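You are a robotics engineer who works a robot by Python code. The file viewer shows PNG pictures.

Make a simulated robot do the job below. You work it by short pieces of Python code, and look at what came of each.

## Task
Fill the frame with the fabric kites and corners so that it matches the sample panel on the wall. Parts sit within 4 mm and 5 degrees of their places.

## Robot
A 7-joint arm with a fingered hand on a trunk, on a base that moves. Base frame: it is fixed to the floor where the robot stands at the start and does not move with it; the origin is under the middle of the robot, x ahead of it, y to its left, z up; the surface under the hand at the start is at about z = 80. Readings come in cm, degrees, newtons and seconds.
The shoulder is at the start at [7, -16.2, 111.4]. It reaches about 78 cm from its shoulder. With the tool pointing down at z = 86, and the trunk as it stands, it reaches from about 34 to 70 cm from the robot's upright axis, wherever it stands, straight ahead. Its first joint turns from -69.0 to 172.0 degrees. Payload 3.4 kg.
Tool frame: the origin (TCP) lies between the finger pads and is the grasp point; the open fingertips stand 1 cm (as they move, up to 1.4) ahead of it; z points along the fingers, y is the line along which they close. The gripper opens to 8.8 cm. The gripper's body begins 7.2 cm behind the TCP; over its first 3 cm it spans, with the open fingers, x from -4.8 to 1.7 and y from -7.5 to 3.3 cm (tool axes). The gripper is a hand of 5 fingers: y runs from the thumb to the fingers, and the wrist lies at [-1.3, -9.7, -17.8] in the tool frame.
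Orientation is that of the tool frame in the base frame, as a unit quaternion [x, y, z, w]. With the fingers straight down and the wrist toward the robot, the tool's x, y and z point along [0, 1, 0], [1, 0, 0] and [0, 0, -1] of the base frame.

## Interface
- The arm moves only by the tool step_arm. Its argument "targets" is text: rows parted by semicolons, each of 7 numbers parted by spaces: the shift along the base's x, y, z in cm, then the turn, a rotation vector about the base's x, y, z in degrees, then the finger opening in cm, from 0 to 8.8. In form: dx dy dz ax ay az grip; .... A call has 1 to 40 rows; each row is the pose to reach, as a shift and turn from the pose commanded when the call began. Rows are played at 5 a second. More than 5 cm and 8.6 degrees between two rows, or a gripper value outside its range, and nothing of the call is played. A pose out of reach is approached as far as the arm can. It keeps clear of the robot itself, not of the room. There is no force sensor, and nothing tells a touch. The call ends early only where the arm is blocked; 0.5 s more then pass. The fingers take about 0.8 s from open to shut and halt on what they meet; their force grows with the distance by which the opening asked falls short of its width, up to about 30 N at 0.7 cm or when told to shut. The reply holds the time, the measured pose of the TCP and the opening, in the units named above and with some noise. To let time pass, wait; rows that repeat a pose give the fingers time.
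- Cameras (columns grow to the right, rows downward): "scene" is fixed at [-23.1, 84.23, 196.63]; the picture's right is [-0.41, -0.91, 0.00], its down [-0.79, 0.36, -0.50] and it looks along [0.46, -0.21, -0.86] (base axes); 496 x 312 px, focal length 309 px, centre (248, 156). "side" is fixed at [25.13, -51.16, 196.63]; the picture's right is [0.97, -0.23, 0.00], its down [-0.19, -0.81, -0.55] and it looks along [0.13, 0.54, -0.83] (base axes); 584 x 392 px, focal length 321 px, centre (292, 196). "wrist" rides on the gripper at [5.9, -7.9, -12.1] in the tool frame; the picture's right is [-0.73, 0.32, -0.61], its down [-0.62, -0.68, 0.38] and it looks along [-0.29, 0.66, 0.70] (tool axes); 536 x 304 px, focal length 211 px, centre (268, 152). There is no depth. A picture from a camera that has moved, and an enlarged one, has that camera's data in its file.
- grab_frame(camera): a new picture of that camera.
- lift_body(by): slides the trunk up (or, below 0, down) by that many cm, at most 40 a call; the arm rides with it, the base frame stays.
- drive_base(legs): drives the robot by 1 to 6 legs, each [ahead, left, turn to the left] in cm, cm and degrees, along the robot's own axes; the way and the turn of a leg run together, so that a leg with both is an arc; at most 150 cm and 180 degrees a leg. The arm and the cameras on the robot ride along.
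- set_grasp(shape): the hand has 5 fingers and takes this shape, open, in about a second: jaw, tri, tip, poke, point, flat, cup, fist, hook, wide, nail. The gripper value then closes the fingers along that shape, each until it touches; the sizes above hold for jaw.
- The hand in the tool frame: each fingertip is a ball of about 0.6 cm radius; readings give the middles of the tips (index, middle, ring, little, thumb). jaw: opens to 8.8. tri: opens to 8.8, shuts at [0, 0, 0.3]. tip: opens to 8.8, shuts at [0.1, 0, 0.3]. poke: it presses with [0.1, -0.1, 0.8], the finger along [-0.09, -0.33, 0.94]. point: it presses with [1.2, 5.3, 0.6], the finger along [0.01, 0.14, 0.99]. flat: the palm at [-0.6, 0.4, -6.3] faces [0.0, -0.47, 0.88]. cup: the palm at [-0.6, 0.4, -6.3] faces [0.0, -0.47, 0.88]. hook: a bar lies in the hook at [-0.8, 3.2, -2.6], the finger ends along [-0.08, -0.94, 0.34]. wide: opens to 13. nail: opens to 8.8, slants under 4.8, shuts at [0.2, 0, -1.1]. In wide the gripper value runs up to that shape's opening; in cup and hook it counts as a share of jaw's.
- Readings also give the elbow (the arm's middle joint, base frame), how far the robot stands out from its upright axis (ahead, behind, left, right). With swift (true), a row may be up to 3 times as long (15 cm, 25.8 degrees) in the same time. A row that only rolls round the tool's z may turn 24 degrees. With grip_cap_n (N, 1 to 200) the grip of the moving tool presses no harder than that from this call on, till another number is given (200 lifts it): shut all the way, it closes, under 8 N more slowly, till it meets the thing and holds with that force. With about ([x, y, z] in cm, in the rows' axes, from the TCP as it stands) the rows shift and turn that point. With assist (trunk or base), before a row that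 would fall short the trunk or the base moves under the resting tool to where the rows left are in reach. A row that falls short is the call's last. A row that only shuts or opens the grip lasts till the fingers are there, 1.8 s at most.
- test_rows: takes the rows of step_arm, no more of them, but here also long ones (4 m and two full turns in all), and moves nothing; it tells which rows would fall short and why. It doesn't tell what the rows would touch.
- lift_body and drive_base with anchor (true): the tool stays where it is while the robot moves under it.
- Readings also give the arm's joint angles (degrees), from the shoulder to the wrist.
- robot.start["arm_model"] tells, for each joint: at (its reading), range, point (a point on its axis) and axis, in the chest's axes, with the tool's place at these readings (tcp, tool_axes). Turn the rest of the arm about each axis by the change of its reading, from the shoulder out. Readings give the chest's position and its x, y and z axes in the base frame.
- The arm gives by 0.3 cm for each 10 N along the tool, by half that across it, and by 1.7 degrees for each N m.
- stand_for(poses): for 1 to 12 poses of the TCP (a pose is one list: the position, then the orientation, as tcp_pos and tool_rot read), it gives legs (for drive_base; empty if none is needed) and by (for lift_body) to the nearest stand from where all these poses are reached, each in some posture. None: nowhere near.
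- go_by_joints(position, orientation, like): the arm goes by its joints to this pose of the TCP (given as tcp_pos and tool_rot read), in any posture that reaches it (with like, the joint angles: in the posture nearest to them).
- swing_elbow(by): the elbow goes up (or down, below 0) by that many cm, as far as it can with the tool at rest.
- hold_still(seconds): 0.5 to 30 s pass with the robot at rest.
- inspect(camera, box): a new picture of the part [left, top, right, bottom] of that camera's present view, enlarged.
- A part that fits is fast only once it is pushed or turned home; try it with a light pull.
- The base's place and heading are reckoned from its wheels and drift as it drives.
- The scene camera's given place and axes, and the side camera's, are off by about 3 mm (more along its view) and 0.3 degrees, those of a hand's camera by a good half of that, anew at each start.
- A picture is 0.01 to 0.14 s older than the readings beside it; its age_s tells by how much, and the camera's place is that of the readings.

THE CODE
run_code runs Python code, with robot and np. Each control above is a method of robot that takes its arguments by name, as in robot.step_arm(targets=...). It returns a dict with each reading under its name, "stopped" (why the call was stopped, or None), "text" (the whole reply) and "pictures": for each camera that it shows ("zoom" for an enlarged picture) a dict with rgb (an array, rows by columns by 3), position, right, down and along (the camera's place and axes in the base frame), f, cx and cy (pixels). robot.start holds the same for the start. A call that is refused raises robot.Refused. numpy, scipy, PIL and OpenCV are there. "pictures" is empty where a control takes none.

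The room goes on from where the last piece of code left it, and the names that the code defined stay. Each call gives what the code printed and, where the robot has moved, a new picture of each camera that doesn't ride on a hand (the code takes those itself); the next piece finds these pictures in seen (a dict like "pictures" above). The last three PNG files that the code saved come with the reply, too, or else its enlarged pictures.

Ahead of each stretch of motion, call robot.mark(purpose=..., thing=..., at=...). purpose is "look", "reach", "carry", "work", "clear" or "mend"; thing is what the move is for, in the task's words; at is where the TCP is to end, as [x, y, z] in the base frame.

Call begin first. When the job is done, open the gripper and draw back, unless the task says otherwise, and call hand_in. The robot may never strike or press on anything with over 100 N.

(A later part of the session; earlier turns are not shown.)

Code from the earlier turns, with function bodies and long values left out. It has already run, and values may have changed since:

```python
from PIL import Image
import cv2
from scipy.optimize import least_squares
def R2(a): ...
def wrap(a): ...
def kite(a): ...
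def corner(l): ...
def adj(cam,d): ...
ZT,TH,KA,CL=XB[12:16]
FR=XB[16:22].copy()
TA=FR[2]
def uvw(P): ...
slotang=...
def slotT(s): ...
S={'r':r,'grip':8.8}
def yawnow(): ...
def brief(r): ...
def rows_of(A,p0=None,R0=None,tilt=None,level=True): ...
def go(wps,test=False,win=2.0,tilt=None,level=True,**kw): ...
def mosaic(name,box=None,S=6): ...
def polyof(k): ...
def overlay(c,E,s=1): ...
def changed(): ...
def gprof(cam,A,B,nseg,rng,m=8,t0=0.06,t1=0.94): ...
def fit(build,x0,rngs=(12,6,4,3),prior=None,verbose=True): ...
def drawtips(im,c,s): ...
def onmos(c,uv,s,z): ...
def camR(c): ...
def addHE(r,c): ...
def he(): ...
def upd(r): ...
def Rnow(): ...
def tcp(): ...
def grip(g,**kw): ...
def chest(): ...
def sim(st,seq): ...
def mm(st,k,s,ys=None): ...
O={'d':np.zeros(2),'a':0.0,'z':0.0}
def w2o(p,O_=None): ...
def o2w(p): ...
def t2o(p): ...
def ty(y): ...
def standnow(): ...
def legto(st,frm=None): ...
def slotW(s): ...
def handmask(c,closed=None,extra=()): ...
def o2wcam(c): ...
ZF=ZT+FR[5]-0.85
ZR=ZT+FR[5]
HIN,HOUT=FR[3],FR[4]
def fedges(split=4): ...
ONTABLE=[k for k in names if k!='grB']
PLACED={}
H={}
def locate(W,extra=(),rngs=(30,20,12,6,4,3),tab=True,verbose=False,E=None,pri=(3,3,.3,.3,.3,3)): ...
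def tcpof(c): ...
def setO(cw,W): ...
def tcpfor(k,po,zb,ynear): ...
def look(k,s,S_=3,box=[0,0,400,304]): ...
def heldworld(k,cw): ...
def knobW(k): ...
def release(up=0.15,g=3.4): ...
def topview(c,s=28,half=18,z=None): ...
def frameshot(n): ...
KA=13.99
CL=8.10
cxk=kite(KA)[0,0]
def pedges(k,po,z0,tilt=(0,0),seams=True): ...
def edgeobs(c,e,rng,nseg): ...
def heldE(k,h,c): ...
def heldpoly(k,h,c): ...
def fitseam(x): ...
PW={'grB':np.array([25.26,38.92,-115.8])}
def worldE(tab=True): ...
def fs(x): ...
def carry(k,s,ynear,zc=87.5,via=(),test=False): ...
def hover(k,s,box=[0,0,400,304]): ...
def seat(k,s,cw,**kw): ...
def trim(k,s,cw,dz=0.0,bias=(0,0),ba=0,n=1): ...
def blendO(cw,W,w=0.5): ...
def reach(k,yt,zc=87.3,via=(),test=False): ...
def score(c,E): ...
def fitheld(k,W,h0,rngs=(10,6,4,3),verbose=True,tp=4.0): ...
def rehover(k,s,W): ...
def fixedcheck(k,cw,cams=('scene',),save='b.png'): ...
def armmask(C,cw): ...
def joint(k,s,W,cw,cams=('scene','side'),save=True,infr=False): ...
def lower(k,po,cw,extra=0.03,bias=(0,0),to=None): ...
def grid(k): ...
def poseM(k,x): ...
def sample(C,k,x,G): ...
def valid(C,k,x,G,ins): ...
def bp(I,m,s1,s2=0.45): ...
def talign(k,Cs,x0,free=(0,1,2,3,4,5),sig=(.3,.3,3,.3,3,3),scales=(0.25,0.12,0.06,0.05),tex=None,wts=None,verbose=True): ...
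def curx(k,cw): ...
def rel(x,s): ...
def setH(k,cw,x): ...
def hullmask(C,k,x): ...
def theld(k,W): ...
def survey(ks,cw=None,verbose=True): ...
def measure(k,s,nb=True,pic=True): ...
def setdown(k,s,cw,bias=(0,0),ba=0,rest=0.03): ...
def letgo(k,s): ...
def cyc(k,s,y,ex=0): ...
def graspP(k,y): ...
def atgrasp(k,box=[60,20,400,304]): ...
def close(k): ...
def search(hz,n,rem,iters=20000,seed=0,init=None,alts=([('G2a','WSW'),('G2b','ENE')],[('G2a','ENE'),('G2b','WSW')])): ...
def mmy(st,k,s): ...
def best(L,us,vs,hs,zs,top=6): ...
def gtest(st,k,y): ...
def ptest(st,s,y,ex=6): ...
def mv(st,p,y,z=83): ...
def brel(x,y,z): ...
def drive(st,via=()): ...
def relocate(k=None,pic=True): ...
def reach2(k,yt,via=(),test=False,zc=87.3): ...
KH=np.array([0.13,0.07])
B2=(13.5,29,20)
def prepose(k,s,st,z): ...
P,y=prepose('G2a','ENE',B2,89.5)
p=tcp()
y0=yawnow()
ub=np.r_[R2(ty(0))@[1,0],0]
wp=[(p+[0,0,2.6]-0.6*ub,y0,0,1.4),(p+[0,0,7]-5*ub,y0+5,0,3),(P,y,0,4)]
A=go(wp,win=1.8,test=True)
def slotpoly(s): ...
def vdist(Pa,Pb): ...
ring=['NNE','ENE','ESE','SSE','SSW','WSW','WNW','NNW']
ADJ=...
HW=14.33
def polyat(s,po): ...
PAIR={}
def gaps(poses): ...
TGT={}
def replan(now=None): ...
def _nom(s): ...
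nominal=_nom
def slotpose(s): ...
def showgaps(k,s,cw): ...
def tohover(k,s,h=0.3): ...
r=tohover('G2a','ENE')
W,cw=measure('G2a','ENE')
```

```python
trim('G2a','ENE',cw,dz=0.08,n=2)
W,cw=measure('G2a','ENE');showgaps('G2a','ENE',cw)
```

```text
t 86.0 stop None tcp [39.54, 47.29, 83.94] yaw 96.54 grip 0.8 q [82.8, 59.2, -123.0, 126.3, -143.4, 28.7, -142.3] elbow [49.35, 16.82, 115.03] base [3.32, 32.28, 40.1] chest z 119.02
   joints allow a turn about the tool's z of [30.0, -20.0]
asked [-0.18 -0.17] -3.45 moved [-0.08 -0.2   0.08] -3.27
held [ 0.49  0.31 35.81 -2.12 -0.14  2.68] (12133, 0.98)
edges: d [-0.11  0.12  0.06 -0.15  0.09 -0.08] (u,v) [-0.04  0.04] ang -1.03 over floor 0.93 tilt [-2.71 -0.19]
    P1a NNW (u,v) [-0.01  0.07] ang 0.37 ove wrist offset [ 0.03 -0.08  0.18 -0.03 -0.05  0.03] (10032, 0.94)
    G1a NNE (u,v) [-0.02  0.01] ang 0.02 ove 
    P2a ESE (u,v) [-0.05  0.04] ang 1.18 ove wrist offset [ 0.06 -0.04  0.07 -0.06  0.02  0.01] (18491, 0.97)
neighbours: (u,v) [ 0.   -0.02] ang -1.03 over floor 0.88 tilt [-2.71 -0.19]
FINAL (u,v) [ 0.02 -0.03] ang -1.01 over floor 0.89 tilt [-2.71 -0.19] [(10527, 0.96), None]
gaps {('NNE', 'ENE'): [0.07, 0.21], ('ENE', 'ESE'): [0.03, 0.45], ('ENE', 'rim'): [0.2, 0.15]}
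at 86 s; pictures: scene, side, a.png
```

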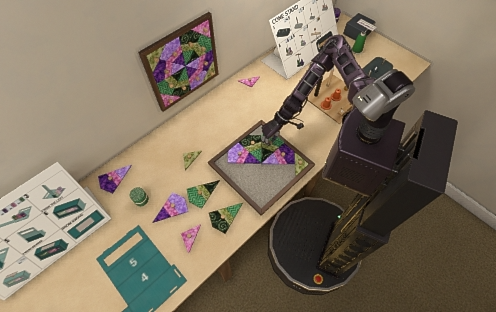

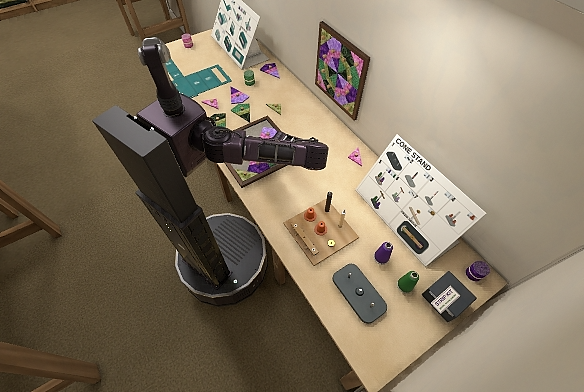

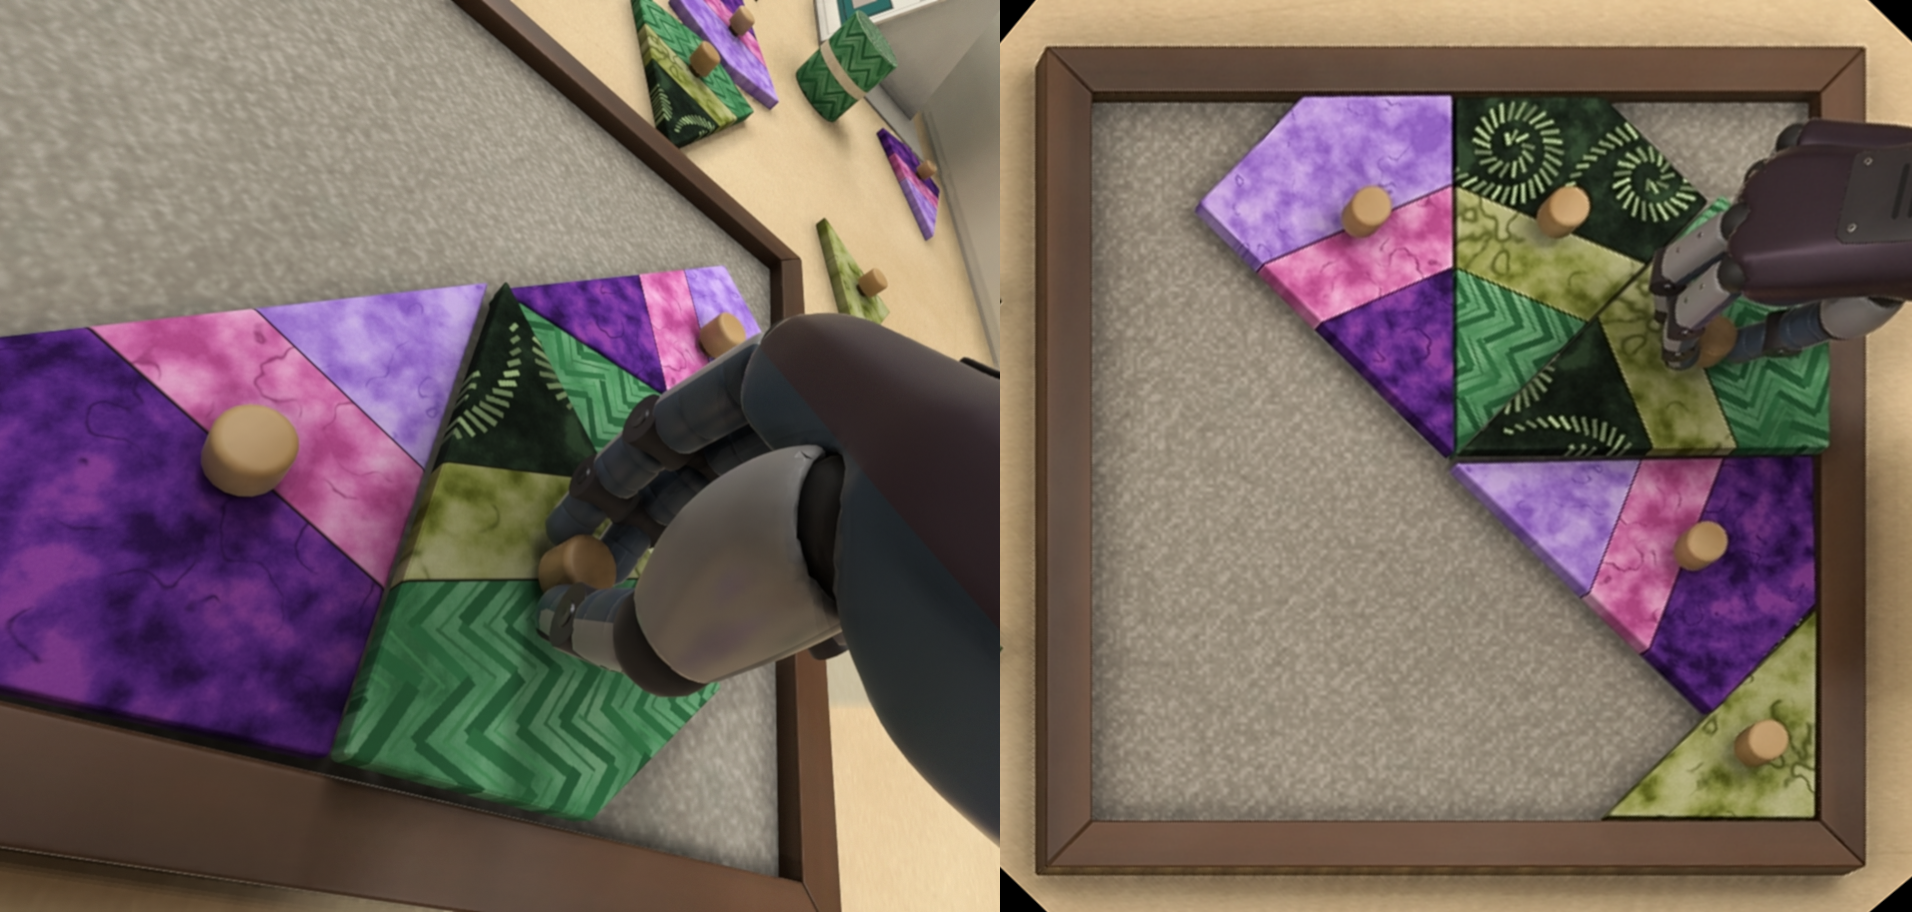

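```python
def insert(k,s,cw,rest=0.06,fa=1.0):
    po=slotpose(s);x=curx(k,cw);da=wrap(po[2]-x[2])*fa;p,y=tcp(),yawnow();off=R2(y)@H[k][:2]
    dxy=R2(O['a'])@(po[:2]-x[:2])+off-R2(da)@off;dz=ZF+rest-x[3];low=x[3]-ZF-TH-np.radians(np.hypot(*x[4:6]))*4
    z1=-max(0,low-0.1);n=max(3,int(np.ceil((z1-dz)/0.3)))
    A=[np.r_[p[:2]+dxy,p[2]+z1,y+da,0]]+[np.r_[p[:2]+dxy,p[2]+z1+(dz-z1)*(i+1)/n,y+da,0] for i in range(n)]
    print('corr',dxy.round(2),round(da,2),round(dz,2));r=upd(robot.step_arm(targets=rows_of(np.array(A),level=False)));brief(r)
insert('G2a','ENE',cw,fa=0.8)
W,cw=measure('G2a','ENE');showgaps('G2a','ENE',cw)
```

```text
corr [-0.02  0.03] 0.81 -0.83
t 87.1 stop None tcp [39.56, 47.43, 83.1] yaw 97.00 grip 0.8 q [81.4, 58.4, -122.8, 125.0, -144.3, 27.9, -142.4] elbow [49.65, 17.23, 114.88] base [3.33, 32.27, 40.1] chest z 119.02
   joints allow a turn about the tool's z of [30.0, -10.0]
held [ 0.51  0.34 35.9  -2.1   0.75  1.89] (12133, 0.98)
edges: d [ 0.01  0.01 -0.02 -0.15  0.09 -0.06] (u,v) [-0.04  0.21] ang -0.41 over floor 0.18 tilt [-1.99  0.85]
    P1a NNW (u,v) [-0.01  0.07] ang 0.37 ove wrist offset [ 0.02 -0.1   0.17 -0.02 -0.05  0.05] (9825, 0.94)
    G1a NNE (u,v) [0.01 0.03] ang 0.06 over  
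    P2a ESE (u,v) [-0.09  0.05] ang 0.89 ove wrist offset [ 0.05 -0.04  0.08 -0.05  0.01  0.04] (18490, 0.98)
neighbours: (u,v) [-0.01  0.14] ang -0.41 over floor 0.13 tilt [-1.99  0.85]
FINAL (u,v) [0.01 0.14] ang -0.39 over floor 0.13 tilt [-1.99  0.85] [(10576, 0.97), None]
gaps {('NNE', 'ENE'): [0.09, 0.09], ('ENE', 'ESE'): [0.14, 0.34], ('ENE', 'rim'): [0.33, 0.34]}
at 87 s; pictures: scene, side, a.png
```

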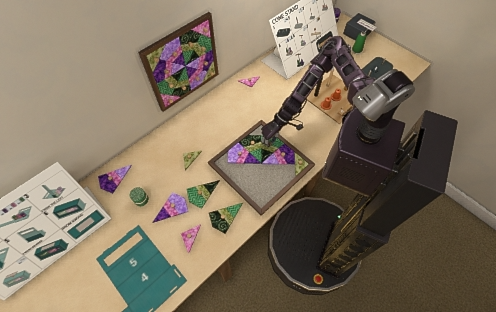

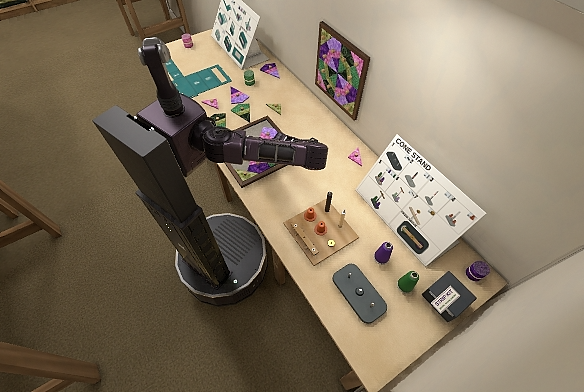

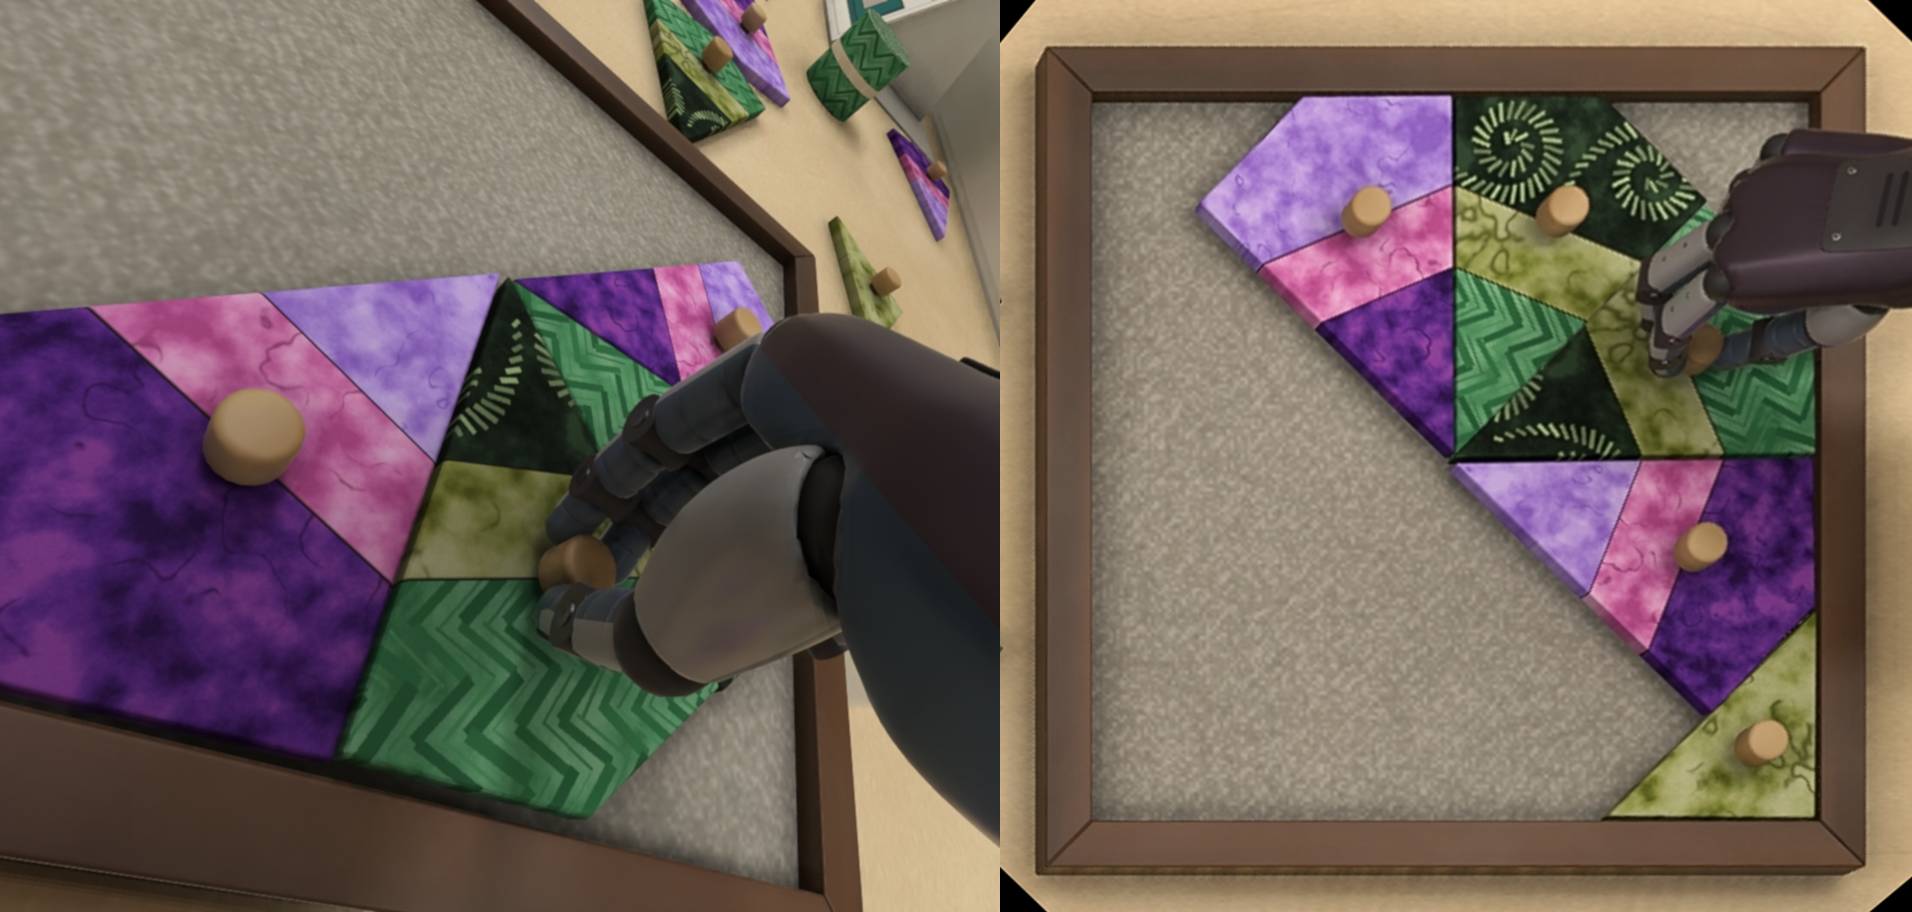

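```python
setdown('G2a','ENE',cw,bias=(0.0,-0.04),rest=-0.02)
W,cw=letgo('G2a','ENE');showgaps('G2a','ENE',cw);blendO(cw,W)
```

```text
t 87.7 stop None tcp [39.52, 47.34, 82.93] yaw 97.45 grip 0.78 q [81.5, 58.5, -123.2, 124.8, -144.4, 27.6, -143.1] elbow [49.65, 17.23, 114.88] base [3.33, 32.27, 40.1] chest z 119.02
   joints allow a turn about the tool's z of [30.0, -10.0]
asked [ 0.06 -0.17] 0.39 moved [ 0.06 -0.25 -0.24] 0.67
t 89.0 stop None tcp [39.53, 47.31, 82.88] yaw 97.45 grip 3.32 q [81.4, 58.5, -123.2, 124.8, -144.4, 27.7, -143.1] elbow [49.65, 17.23, 114.88] base [3.33, 32.27, 40.1] chest z 119.02
   joints allow a turn about the tool's z of [30.0, -10.0]
held [ 0.55  0.34 34.76 -2.04  0.03 -0.14] (9944, 0.98)
edges: d [ 0.01  0.1   0.05 -0.1   0.1  -0.19] (u,v) [-0.01  0.02] ang -1.08 over floor 0.03 tilt [-0.05 -0.05]
    P1a NNW (u,v) [-0.01  0.07] ang 0.38 ove wrist offset [ 0.01 -0.1   0.17 -0.02 -0.04  0.1 ] (9036, 0.93)
    G1a NNE (u,v) [0.01 0.03] ang 0.05 over  
    P2a ESE (u,v) [-0.11  0.05] ang 0.81 ove wrist offset [ 0.04 -0.04  0.09 -0.05  0.02  0.08] (18483, 0.99)
neighbours: (u,v) [ 0.01 -0.03] ang -1.08 over floor -0.02 tilt [-0.05 -0.05]
FINAL (u,v) [ 0.02 -0.04] ang -1.05 over floor -0.01 tilt [-0.05 -0.05] [(9853, 0.97), None]
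gaps {('NNE', 'ENE'): [0.11, 0.27], ('ENE', 'ESE'): [0.12, 0.46], ('ENE', 'rim'): [0.19, 0.13]}
O [0.28 1.18] 1.13 dz -0.01
at 89 s; pictures: scene, side, a.png
```

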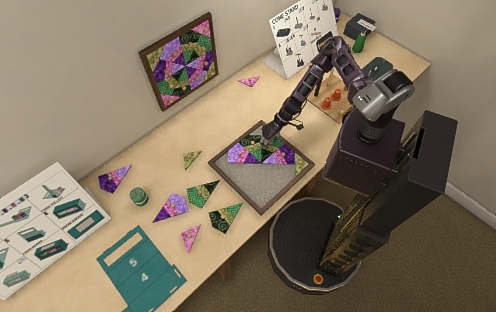

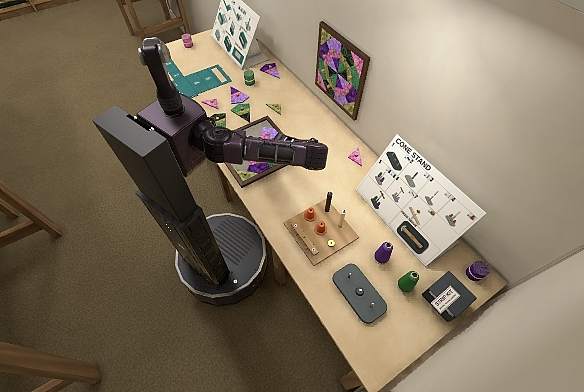

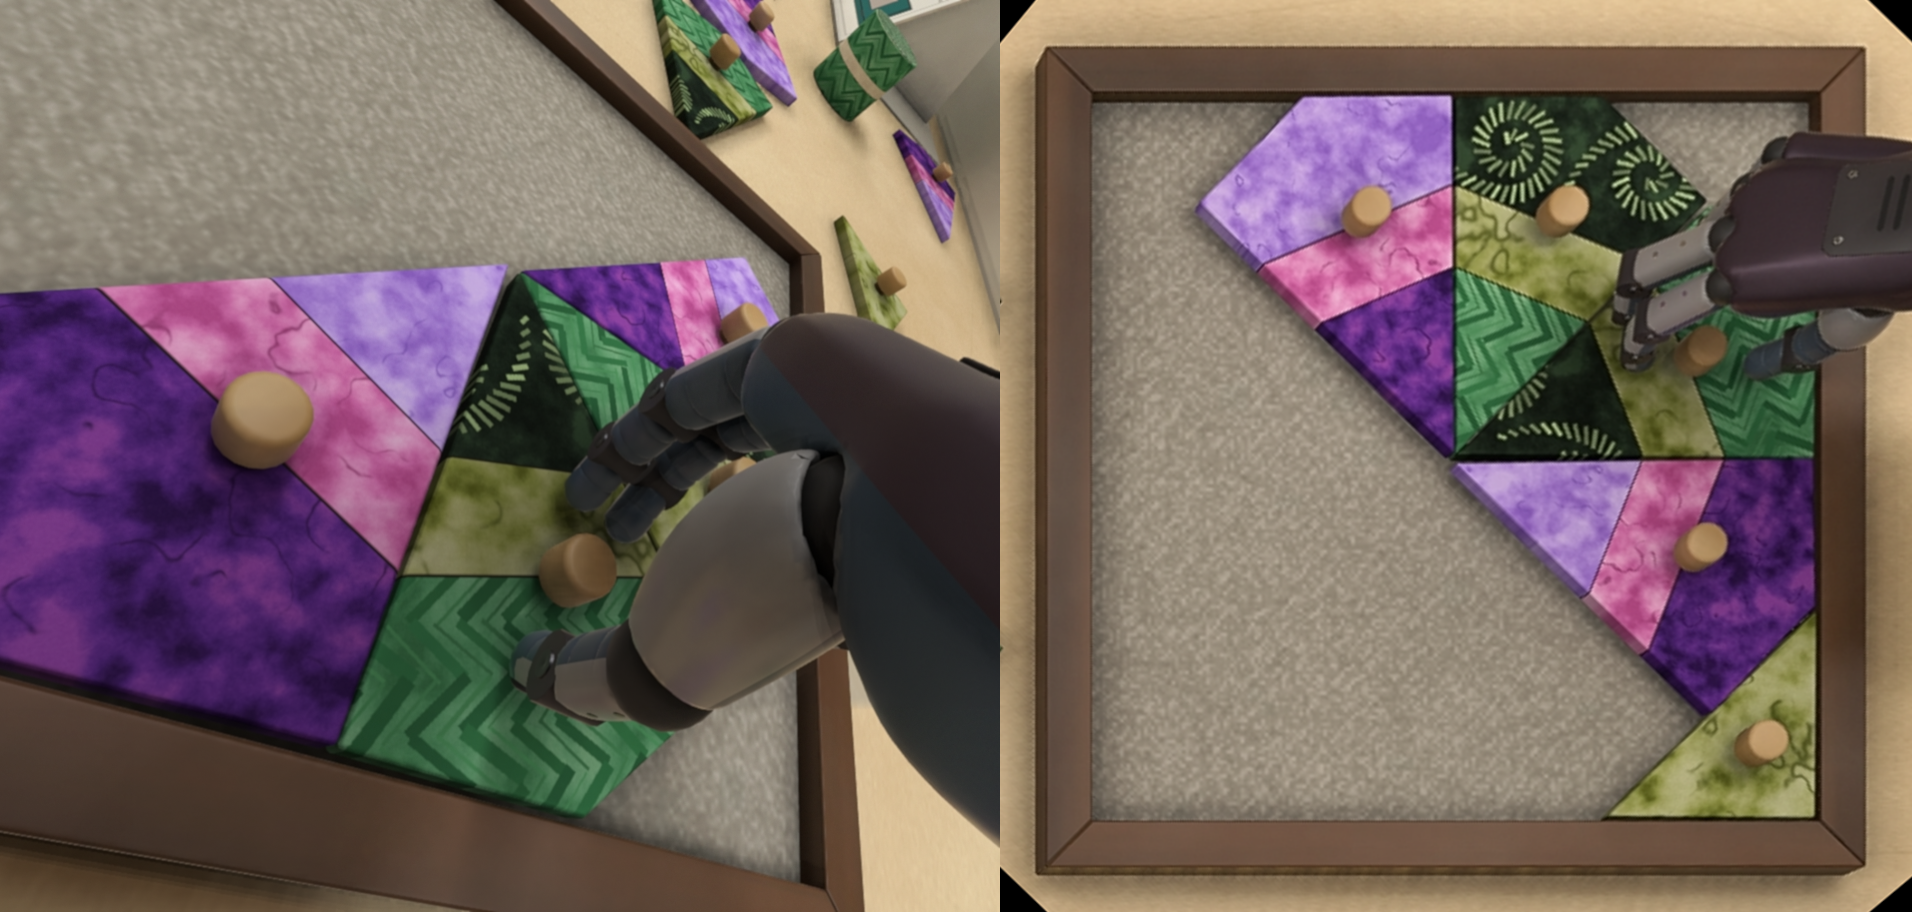

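```python
st=standnow();print(st.round(1),[gtest(st,'pkA',y) for y in(0,5,9)])
r=reach('pkA',6)
W,x=atgrasp('pkA')
```

```text
[ 13.5  28.5  20.  119. ] ['ok', 'ok', 'ok']
t 92.7 stop None tcp [78.22, 40.24, 82.11] yaw 26.50 grip 3.45 q [76.6, 46.1, -115.0, 45.1, -85.0, 23.1, -159.0] elbow [49.83, 23.62, 112.73] base [3.32, 32.27, 40.1] chest z 119.14
   joints allow a turn about the tool's z of [0.0, 0.0]
  tex pkA [(2884, 0.85)] sd [0.07  0.007 0.317 0.101 0.744 0.703]
part [ 78.34  40.17 170.62  80.04   0.74   0.82] minus expected [ 0.15 -0.23 -0.   -0.05  0.74  0.82] knob in hand frame [ 0.05 -0.05] z -2.02
at 93 s; pictures: scene, side, a.png
```

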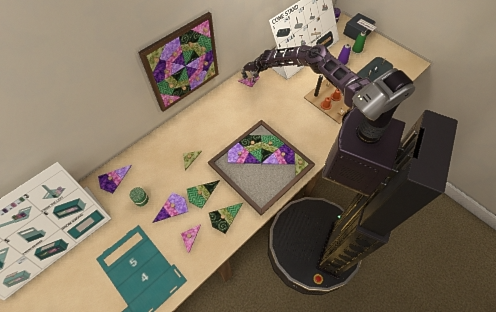

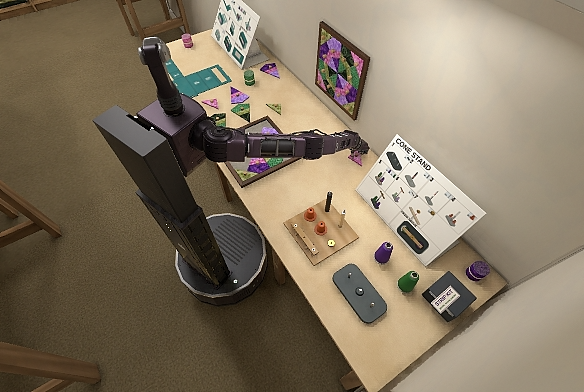

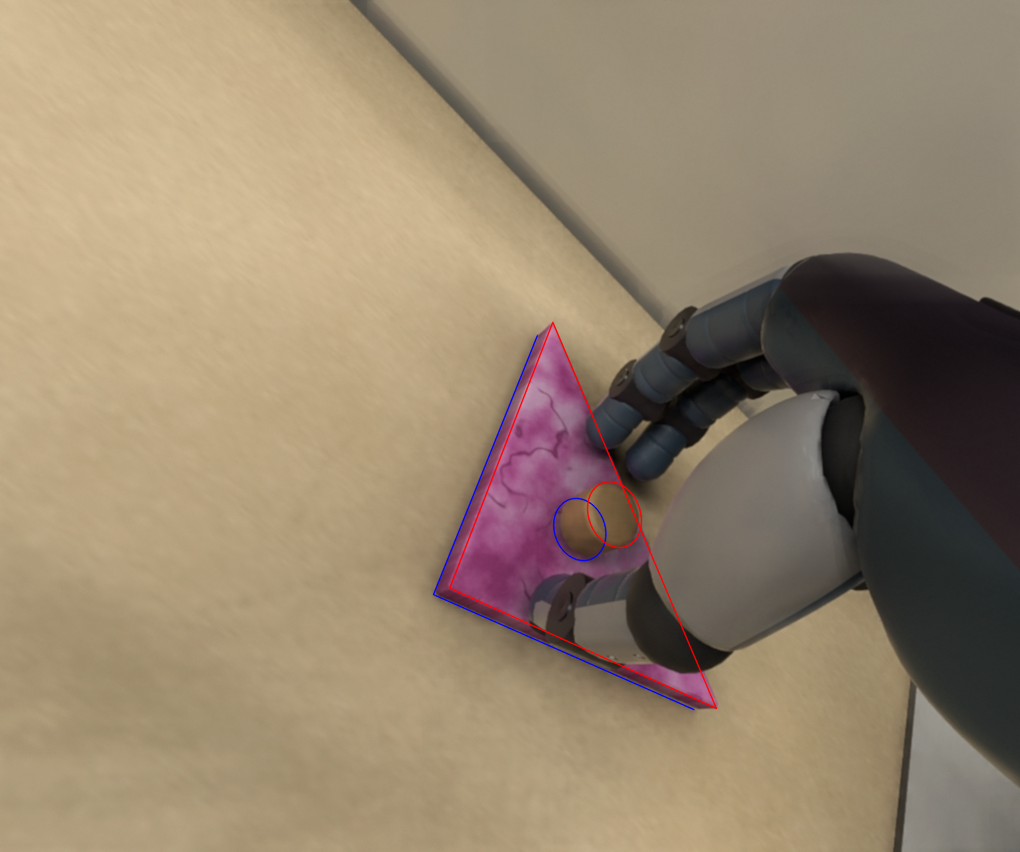

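```python
def theld(k,W):
    c=handmask(o2wcam(W));x0=curx(k,c);best=None;kite_=k[0] in'PG'
    for da in(0,-4,4,-8,8):
        x=talign(k,[c],x0+[0,0,da,0,0,0],verbose=False,sig=(.3,.3,6,.2,4,4) if kite_ else(.15,.15,6,.05,1.5,1.5));q=talign.info[0]
        if q and(best is None or q[1]>best[0]):best=(q[1],x,q)
        if best and best[0]>0.9:break
    setH(k,c,best[1]);print('held',H[k].round(2),best[2]);return best[0]
x=talign('pkA',[W],np.r_[x[:3],ZT+O['z']-0.03,0,0],sig=(.3,.3,2,.06,.2,.2));setH('pkA',W,x);S['kn']=H['pkA'][:2].copy();print(H['pkA'].round(2))
def close(k):
    e=KH-S['kn'];d=-R2(yawnow())@e;dz=np.clip(H[k][3]+2.04,-0.3,0.3)
    if np.linalg.norm(e)>0.12 or abs(dz)>0.1:
        t='%.3f %.3f %.3f 0 0 0 '%(d[0],d[1],dz);txt=t+'2.8;'+t+'0';H[k][:2]+=e;H[k][3]-=dz
    else:txt='0 0 0 0 0 0 0'
    r=upd(robot.step_arm(targets=txt,grip_cap_n=10));S['grip']=0;brief(r);print(r['fingertips'])
    ONTABLE.remove(k);W=mosaic('wrist',[60,20,400,304],3);q=theld(k,W);Image.fromarray(overlay(W,heldE(k,H[k],W))).save('a.png')
    assert r['grip_width']>0.4 and q>0.75 and abs(H[k][3]+2.04)<0.3;return W
W=close('pkA')
for st in[(-4,69,0,119),(-6,69,0,119),(-4,66,0,119),(-4,69,0,116),(-5,69,0,115),(-3,69,-5,119)]:
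    M=[mmy(st,*a) for a in[('G1b','SSW'),('P1b','SSE'),('pkB','TR'),('G2b','WSW')]]
    print(st,M,[mv(st,slotT('BL'),y) for y in(-15,-10,-5)],ptest(st,'BL',-9),sim(st,cyc('G1b','SSW',M[0][1],6)),sim(st,cyc('pkB','TR',M[2][1],-6)))
```

```text
tex pkA [(2870, 0.85)] sd [0.032 0.007 0.221 0.042 0.19  0.189]
[  0.07  -0.07 144.09  -2.02  -0.3   -0.08]
t 95.2 stop None tcp [78.1, 40.1, 82.18] yaw 26.56 grip 1.0 q [77.2, 46.8, -115.8, 46.4, -86.1, 22.9, -157.5] elbow [49.7, 23.1, 112.8] base [3.33, 32.27, 40.1] chest z 119.14
   joints allow a turn about the tool's z of [0.0, 0.0]
[[0.68, 1.1, 0.23], [-0.81, 1.05, 0.33], [-2.12, -0.58, -5.33], [-3.02, -0.66, -5.76], [0.01, -1.16, 0.21]]
held [  0.27  -0.02 142.    -2.03  -0.38   0.87] (4038, 0.9)
(-4, 69, 0, 119) [(10, -45), (11, 15), (11, 45), (29, 5)] [3, 1, 0] ok ok ok
(-6, 69, 0, 119) [(11, -35), (3, 15), (2, 45), (31, 0)] [6, 4, 3] ok (6, 'joint 3, 7 at its end (1 is at the shoulder)', 'short by 0.7 cm and 1.0 degrees') ok
(-4, 66, 0, 119) [(11, -40), (5, 20), (16, 45), (30, 5)] [6, 3, 1] ok ok ok
(-4, 69, 0, 116) [(10, -35), (15, 25), (15, 45), (31, 0)] [8, 6, 5] ok (6, 'joint 3, 7 at its end (1 is at the shoulder)', 'short by 0.7 cm and 2.0 degrees') ok
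(-5, 69, 0, 115) [(10, -40), (13, 15), (12, 45), (32, 0)] [10, 9, 8] ok ok ok
(-3, 69, -5, 119) [(10, -45), (8, 25), (10, 45), (29, 5)] [4, 2, 1] ok ok ok
at 95 s; pictures: scene, side, a.png
```

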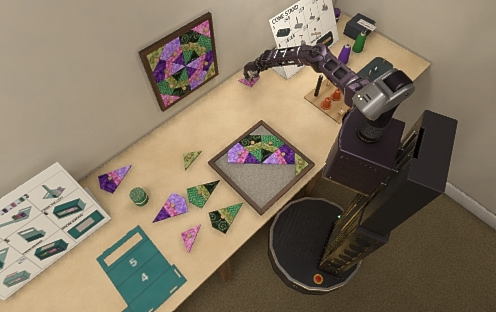

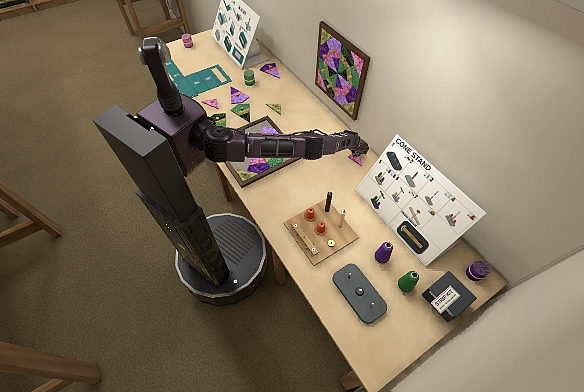

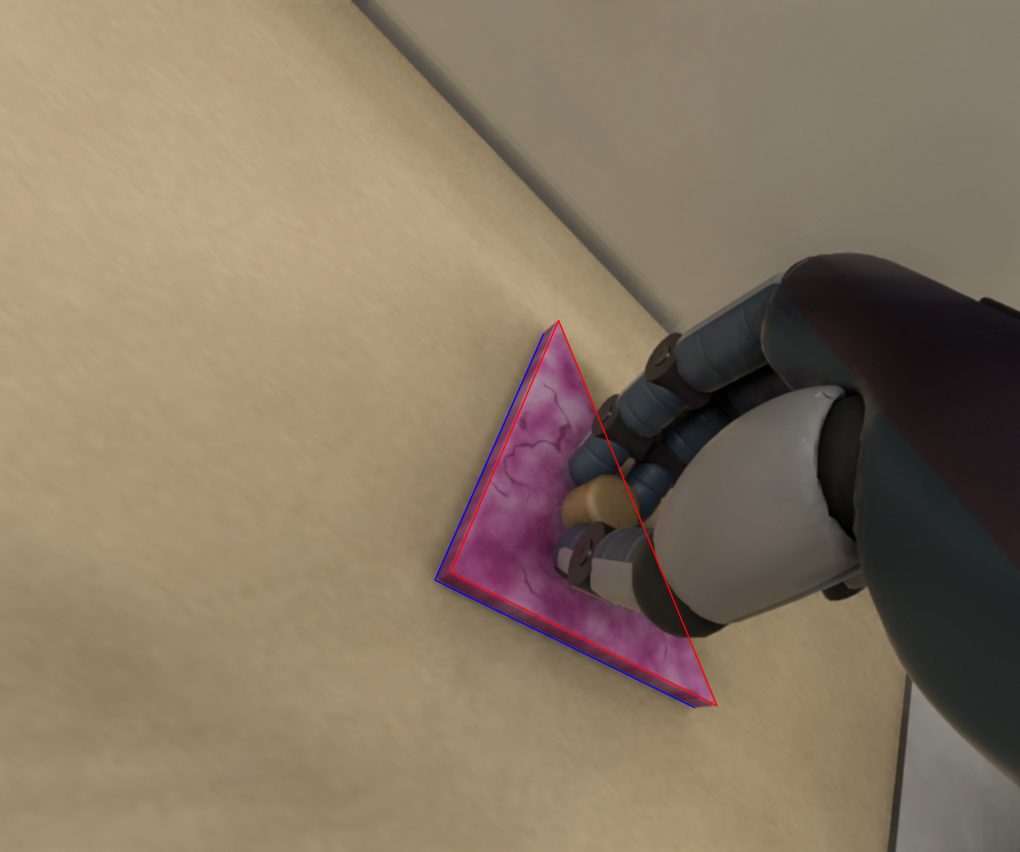

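```python
D=(-4.5,69,0)
P,y=prepose('pkA','BL',D,92.5);p=tcp();y0=yawnow();ub=np.r_[R2(ty(0))@[1,0],0]
robot.mark(purpose='carry',thing='pink corner',at=np.r_[nominal('BL')[:2],82.9].round(1).tolist())
wp=[(p+[0,0,2.6],y0,0,1.4),(p+[0,0,6.5]-4*ub,y0,0,3),(P,y,0,4)]
r=go(wp,win=1.8)
assert r['grip_width']>0.4 and not r['stopped']
r=drive(D)
r=upd(robot.lift_body(by=round(115-chest()[0][2],1)));brief(r)
W,cw=relocate('pkA')
print(rel(curx('pkA',cw),'BL'))
```

```text
t 99.0 stop None tcp [46.89, 45.42, 92.7] yaw 33.18 grip 0.93 q [91.2, 59.8, -116.9, 137.4, -147.7, 74.7, -81.2] elbow [49.5, 16.87, 119.21] base [3.32, 32.27, 40.1] chest z 120.18
   joints allow a turn about the tool's z of [280.0, -60.0]
leg [-10.8  43.1] -20.0 min dist to table legs 34.2 max u 13.5
t 102.0 stop None tcp [17.06, 61.97, 92.67] yaw 12.98 grip 0.97 q [91.1, 59.7, -116.9, 137.4, -147.8, 74.8, -81.0] elbow [9.88, 33.98, 119.38] base [-27.77, 64.35, 20.3] chest z 120.11
stand (odometry) [ -4.9  70.   -0.2 120.1]
t 103.2 stop None tcp [16.98, 61.94, 87.57] yaw 13.07 grip 0.97 q [91.0, 59.8, -116.7, 137.5, -147.8, 74.9, -81.2] elbow [9.62, 34.09, 114.12] base [-27.78, 64.36, 20.3] chest z 115.17
held [  0.28   0.   141.78  -2.06  -1.37   2.69] (4033, 0.91)
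d [ 0.11 -0.34  0.15  0.08  0.22  0.14] score 1033
O [0.24 1.46] 0.9 dz -0.13
stand [ -5.1  69.5  -0.1 115.2]
(u,v) [-0.5  0.4] ang -0.66 over floor 4.74 tilt [-1.85  2.53]
at 103 s; pictures: scene, side, a.png
```

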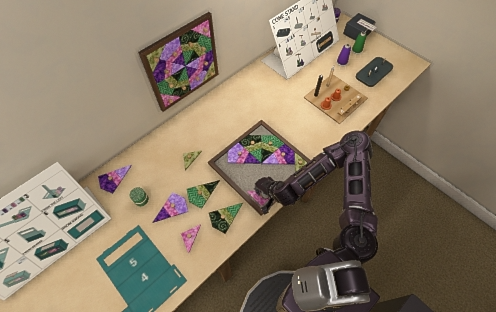

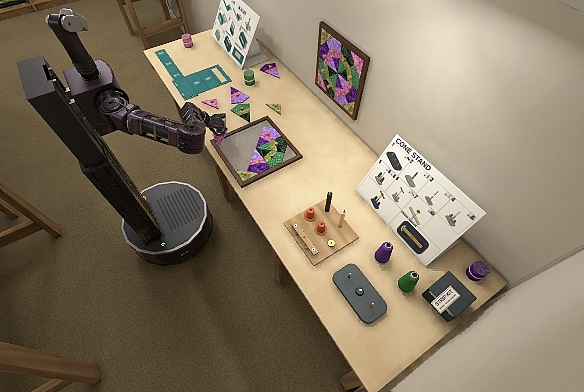

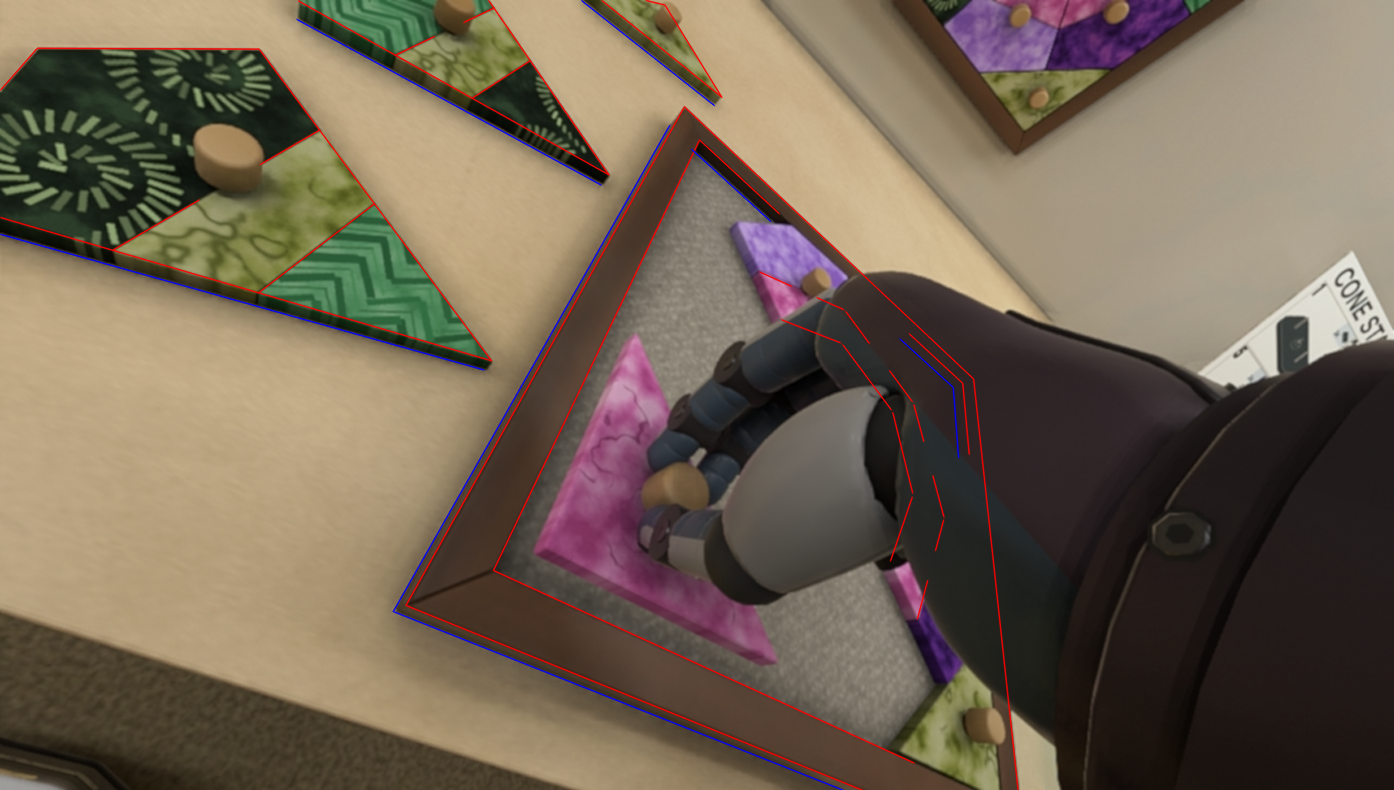

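```python
def replan(now=None):
    fixed={PLACED[k]:PW[k] for k in PW};free=[s for s in slotang if s not in fixed]
    def poses(x):return {**fixed,**{s:nominal(s)+x[3*i:3*i+3] for i,s in enumerate(free)}}
    def wt(ab):
        if 'WNW' in ab and ab[1]!='rim' and ab[0]!='TL':return 3.0
        if ab[0] in('TR','TL') :return 1.6
        return 1.0
    def res(x):
        g=gaps(poses(x));return np.r_[np.concatenate([np.exp(-v/0.1)*wt(ab) for ab,v in g.items()]),x*np.tile([.5,.5,.05],len(free))]
    x=least_squares(res,np.zeros(3*len(free))).x;P=poses(x)
    for s in free:
        TGT[s]=P[s]
        if now in(s,'all'):print('target',s,(R2(-TA)@(P[s]-nominal(s))[:2]).round(2),round((P[s]-nominal(s))[2],2),{ab:v.round(2).tolist() for ab,v in gaps(P).items() if s in ab})
replan('all')
po=slotpose('BL')+np.r_[R2(TA)@[0.3,-0.3],0]
P,y=tcpfor('pkA',po,ZF+0.45,yawnow())
r=go([(P+[0,0,2.0],y,0,1.8),(P,y,0,0.8)],win=1.5)
W,cw=measure('pkA','BL');showgaps('pkA','BL',cw)
```

```text
target SSW [-0.02 -0.02] 0.47 {('SSE', 'SSW'): [0.12, 0.08], ('SSW', 'WSW'): [0.1, 0.08], ('BL', 'SSW'): [0.17, 0.15], ('SSW', 'rim'): [0.1, 0.15]}
target WSW [-0.12 -0.02] 0.4 {('SSW', 'WSW'): [0.1, 0.08], ('WSW', 'WNW'): [0.2, 0.19], ('BL', 'WSW'): [0.13, 0.11], ('WSW', 'rim'): [0.13, 0.17]}
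target WNW [-0.09  0.02] 0.37 {('WSW', 'WNW'): [0.2, 0.19], ('WNW', 'NNW'): [0.19, 0.19], ('TL', 'WNW'): [0.18, 0.19], ('WNW', 'rim'): [0.1, 0.14]}
target SSE [-0.01  0.05] 0.61 {('ESE', 'SSE'): [0.12, 0.07], ('SSE', 'SSW'): [0.12, 0.08], ('BR', 'SSE'): [0.15, 0.25], ('SSE', 'rim'): [0.09, 0.15]}
target TL [-0.03 -0.02] 0.24 {('TL', 'WNW'): [0.18, 0.19], ('TL', 'NNW'): [0.13, 0.12], ('TL', 'rim'): [0.15, 0.12, 0.15, 0.12]}
target TR [-0.04  0.03] -0.05 {('TR', 'NNE'): [0.17, 0.16], ('TR', 'ENE'): [0.19, 0.14], ('TR', 'rim'): [0.15, 0.14, 0.14, 0.15]}
target BL [ 0.01 -0.02] 0.21 {('BL', 'SSW'): [0.17, 0.15], ('BL', 'WSW'): [0.13, 0.11], ('BL', 'rim'): [0.11, 0.13, 0.13, 0.11]}
t 104.8 stop None tcp [18.07, 61.44, 83.43] yaw 13.56 grip 0.98 q [84.6, 58.8, -118.3, 131.4, -154.9, 69.8, -80.2] elbow [9.85, 34.37, 112.15] base [-27.78, 64.36, 20.3] chest z 115.17
   joints allow a turn about the tool's z of [280.0, -50.0]
held [  0.26  -0.01 141.17  -2.06  -1.31   2.34] (4074, 0.9)
edges: d [-0.   -0.08  0.08  0.04  0.06 -0.18] (u,v) [ 0.34 -0.33] ang -0.96 over floor 0.47 tilt [-1.77  2.21]
    P1a NNW (u,v) [-0.01  0.08] ang 0.35 ove wrist offset [-0.14  0.02  0.05 -0.03  0.01 -0.01] (8378, 0.94)
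neighbours: (u,v) [ 0.22 -0.26] ang -0.96 over floor 0.44 tilt [-1.77  2.21]
FINAL (u,v) [ 0.22 -0.27] ang -0.96 over floor 0.44 tilt [-1.77  2.21] [(2697, 0.83), (2587, 0.66)]
gaps {('BL', 'rim'): [0.37, 0.36, 0.27, 0.46]}
at 105 s; pictures: scene, side, a.png
```

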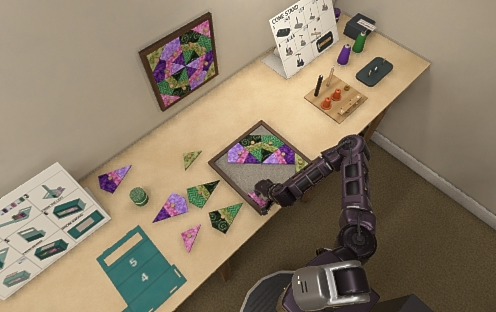

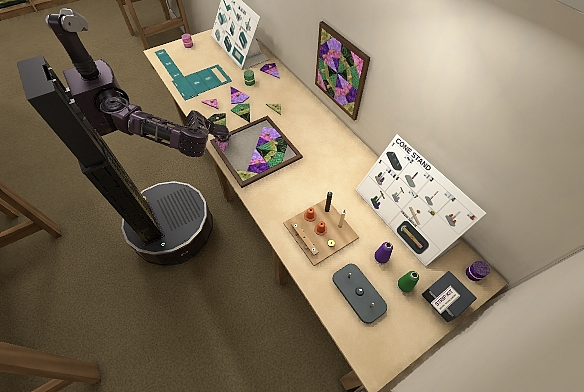

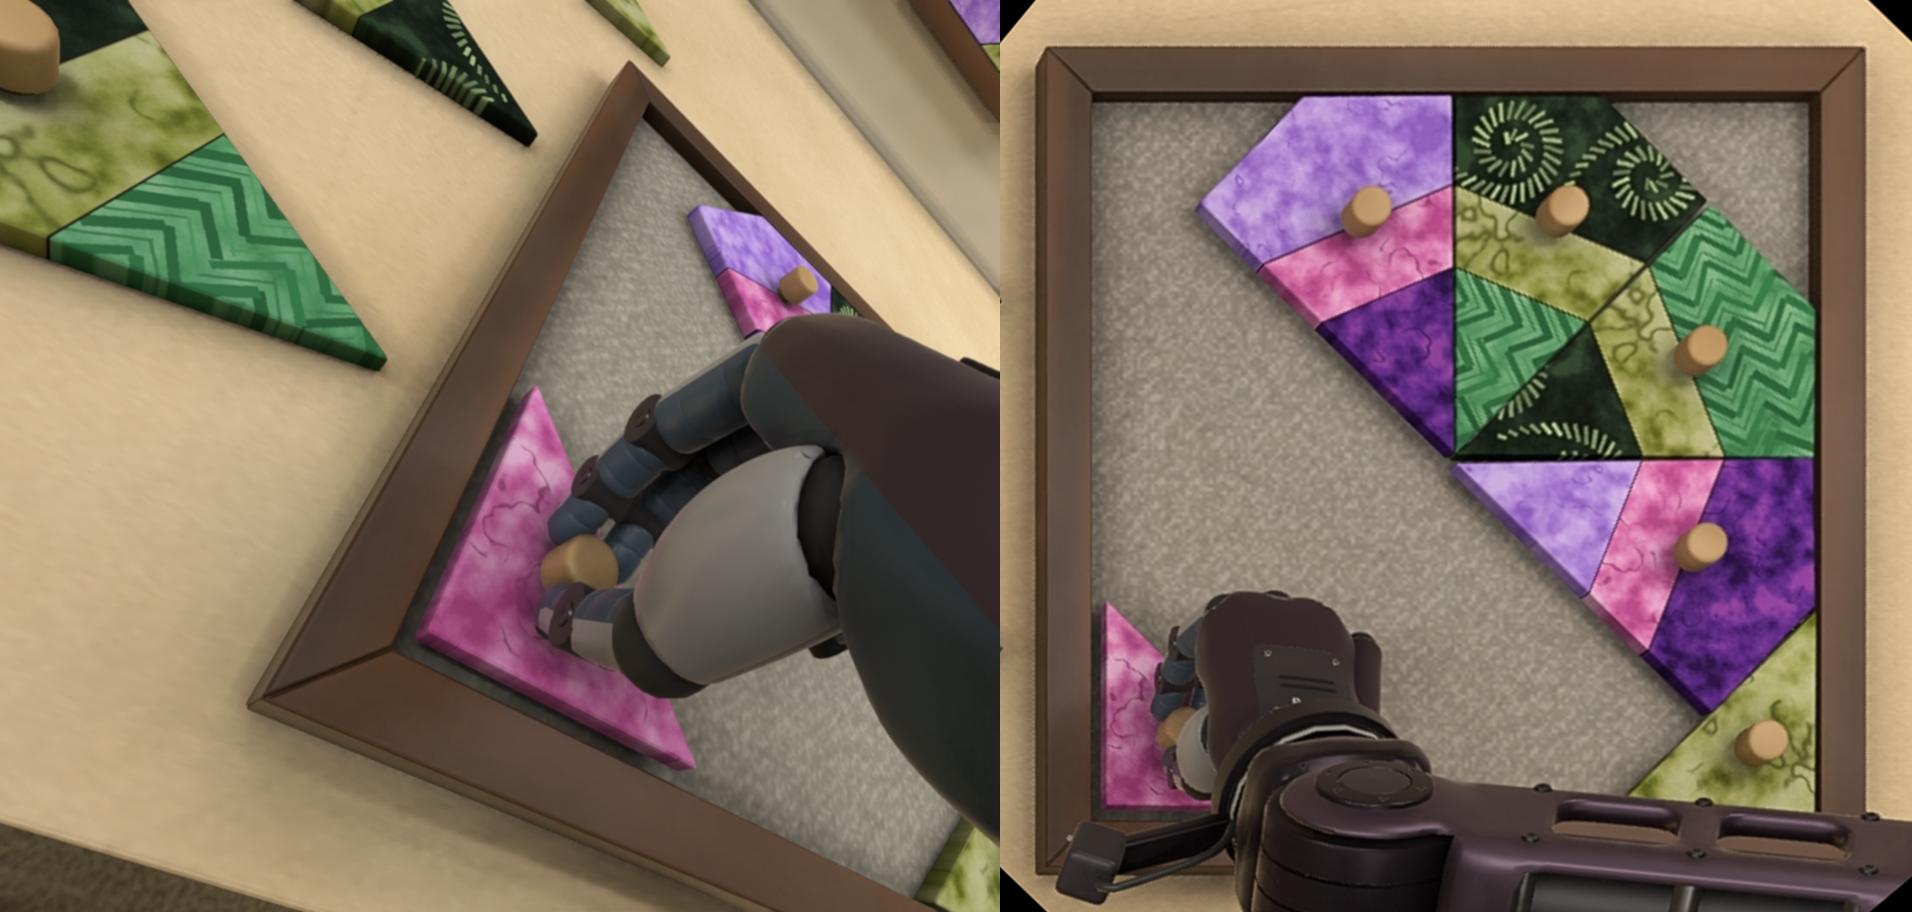

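```python
def measure(k,s,nb=True,pic=True):
    W=mosaic('wrist',[0,0,400,304],3);theld(k,W)
    cw,d=locate(W,[heldpoly(k,H[k],W)],rngs=(15,10,6,4,3),pri=(.5,.5,.3,.2,.2,.5));x=curx(k,cw);print('edges: d',d.round(2),rel(x,s))
    Fs=[armmask(frameshot(n),cw) for n in('scene','side')];Fh=[hullmask(C,k,x) for C in Fs];cm=hullmask(handmask(cw),k,x);D=[];Wt=[]
    for j in PW:
        if j==k:continue
        old=PW[j].copy();xj=talign(j,Fh,np.r_[PW[j],ZF-0.02,0,0],sig=(.1,.1,1,.02,.2,.2),scales=(.12,.06),verbose=False);q=talign.info
        if any(a and a[1]>0.8 and a[0]>2500 for a in q):PW[j]=xj[:3]
        xj=np.r_[PW[j],ZF-0.02,0,0];txt='';dist=np.linalg.norm(xj[:2]-x[:2])
        if dist<15:
            xa=talign(j,[cm],xj,scales=(.12,.06,.05),sig=(.3,.3,1,.3,.3,.3),verbose=False);a=talign.info[0]
            if a and a[1]>0.8 and a[0]>3000:D.append((xj-xa)[[0,1,3]]);Wt.append(a[0]/dist**2);txt='wrist offset %s %s'%((xj-xa).round(2),a)
        mvd=np.abs(PW[j]-old)
        if txt or mvd[:2].max()>0.04 or mvd[2]>0.25:print('   ',j,PLACED[j],'moved',(PW[j]-old).round(2),txt)
    if D:
        sh=np.average(D,0,Wt);cw=adj(cw,np.r_[sh,0,0,0]);x=curx(k,cw);print('neighbours:',rel(x,s))
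    sg=0.025 if D else 0.06
    use=[]
    for C in Fs:
        talign(k,[C],x,free=(0,1,2),sig=(.1,.1,.3,1,1,1),scales=(.12,.06),verbose=False);a=talign.info[0]
        if a and a[1]>0.8:use.append(C)
    if use:
        x2=talign(k,use,x,free=(0,1,2,3),sig=(sg,sg,.1,sg,1,1),scales=(.12,.06,.05),verbose=False,wts=(.1,.1));q=talign.info
        cw=adj(cw,np.r_[(x2-x)[[0,1,3]],0,0,x2[2]-x[2]]);cw=adj(cw,np.r_[(x2-curx(k,cw))[[0,1,3]],0,0,0]);x=curx(k,cw)
    print('FINAL',rel(x,s),q if use else None)
    if pic:Image.fromarray(np.hstack([np.asarray(W['rgb'])[:,200:],cv2.resize(topview(Fs[0]),(912,912))])).save('a.png')
    return W,cw
x=curx('pkA',cw);trim('pkA','BL',cw,dz=ZF+0.0-x[3],bias=(-0.08,0.05),n=2)
W,cw=letgo('pkA','BL');showgaps('pkA','BL',cw);blendO(cw,W)
```

```text
t 105.6 stop None tcp [17.63, 61.69, 83.01] yaw 14.70 grip 0.98 q [83.9, 58.6, -118.6, 131.6, -156.0, 69.2, -80.3] elbow [9.92, 34.41, 112.05] base [-27.78, 64.36, 20.3] chest z 115.18
   joints allow a turn about the tool's z of [280.0, -50.0]
asked [-0.39  0.19] 0.96 moved [-0.37  0.1  -0.26] 1.05
t 107.1 stop None tcp [17.64, 61.68, 82.99] yaw 14.70 grip 3.5 q [83.9, 58.6, -118.6, 131.5, -156.0, 69.1, -80.4] elbow [9.92, 34.41, 112.05] base [-27.78, 64.36, 20.3] chest z 115.17
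   joints allow a turn about the tool's z of [280.0, -50.0]
held [  0.28   0.02 140.09  -2.04  -0.62  -0.37] (2879, 0.93)
edges: d [-0.03 -0.04 -0.09 -0.01  0.1  -0.09] (u,v) [ 0.05 -0.02] ang -0.85 over floor 0.04 tilt [-0.42 -0.15]
FINAL (u,v) [ 0.01 -0.  ] ang -0.85 over floor 0.04 tilt [-0.42 -0.15] [(2813, 0.95), (2885, 0.9)]
gaps {('BL', 'rim'): [0.15, 0.1, 0.06, 0.19]}
O [0.35 1.54] 0.99 dz 0.08
at 107 s; pictures: scene, side, a.png
```

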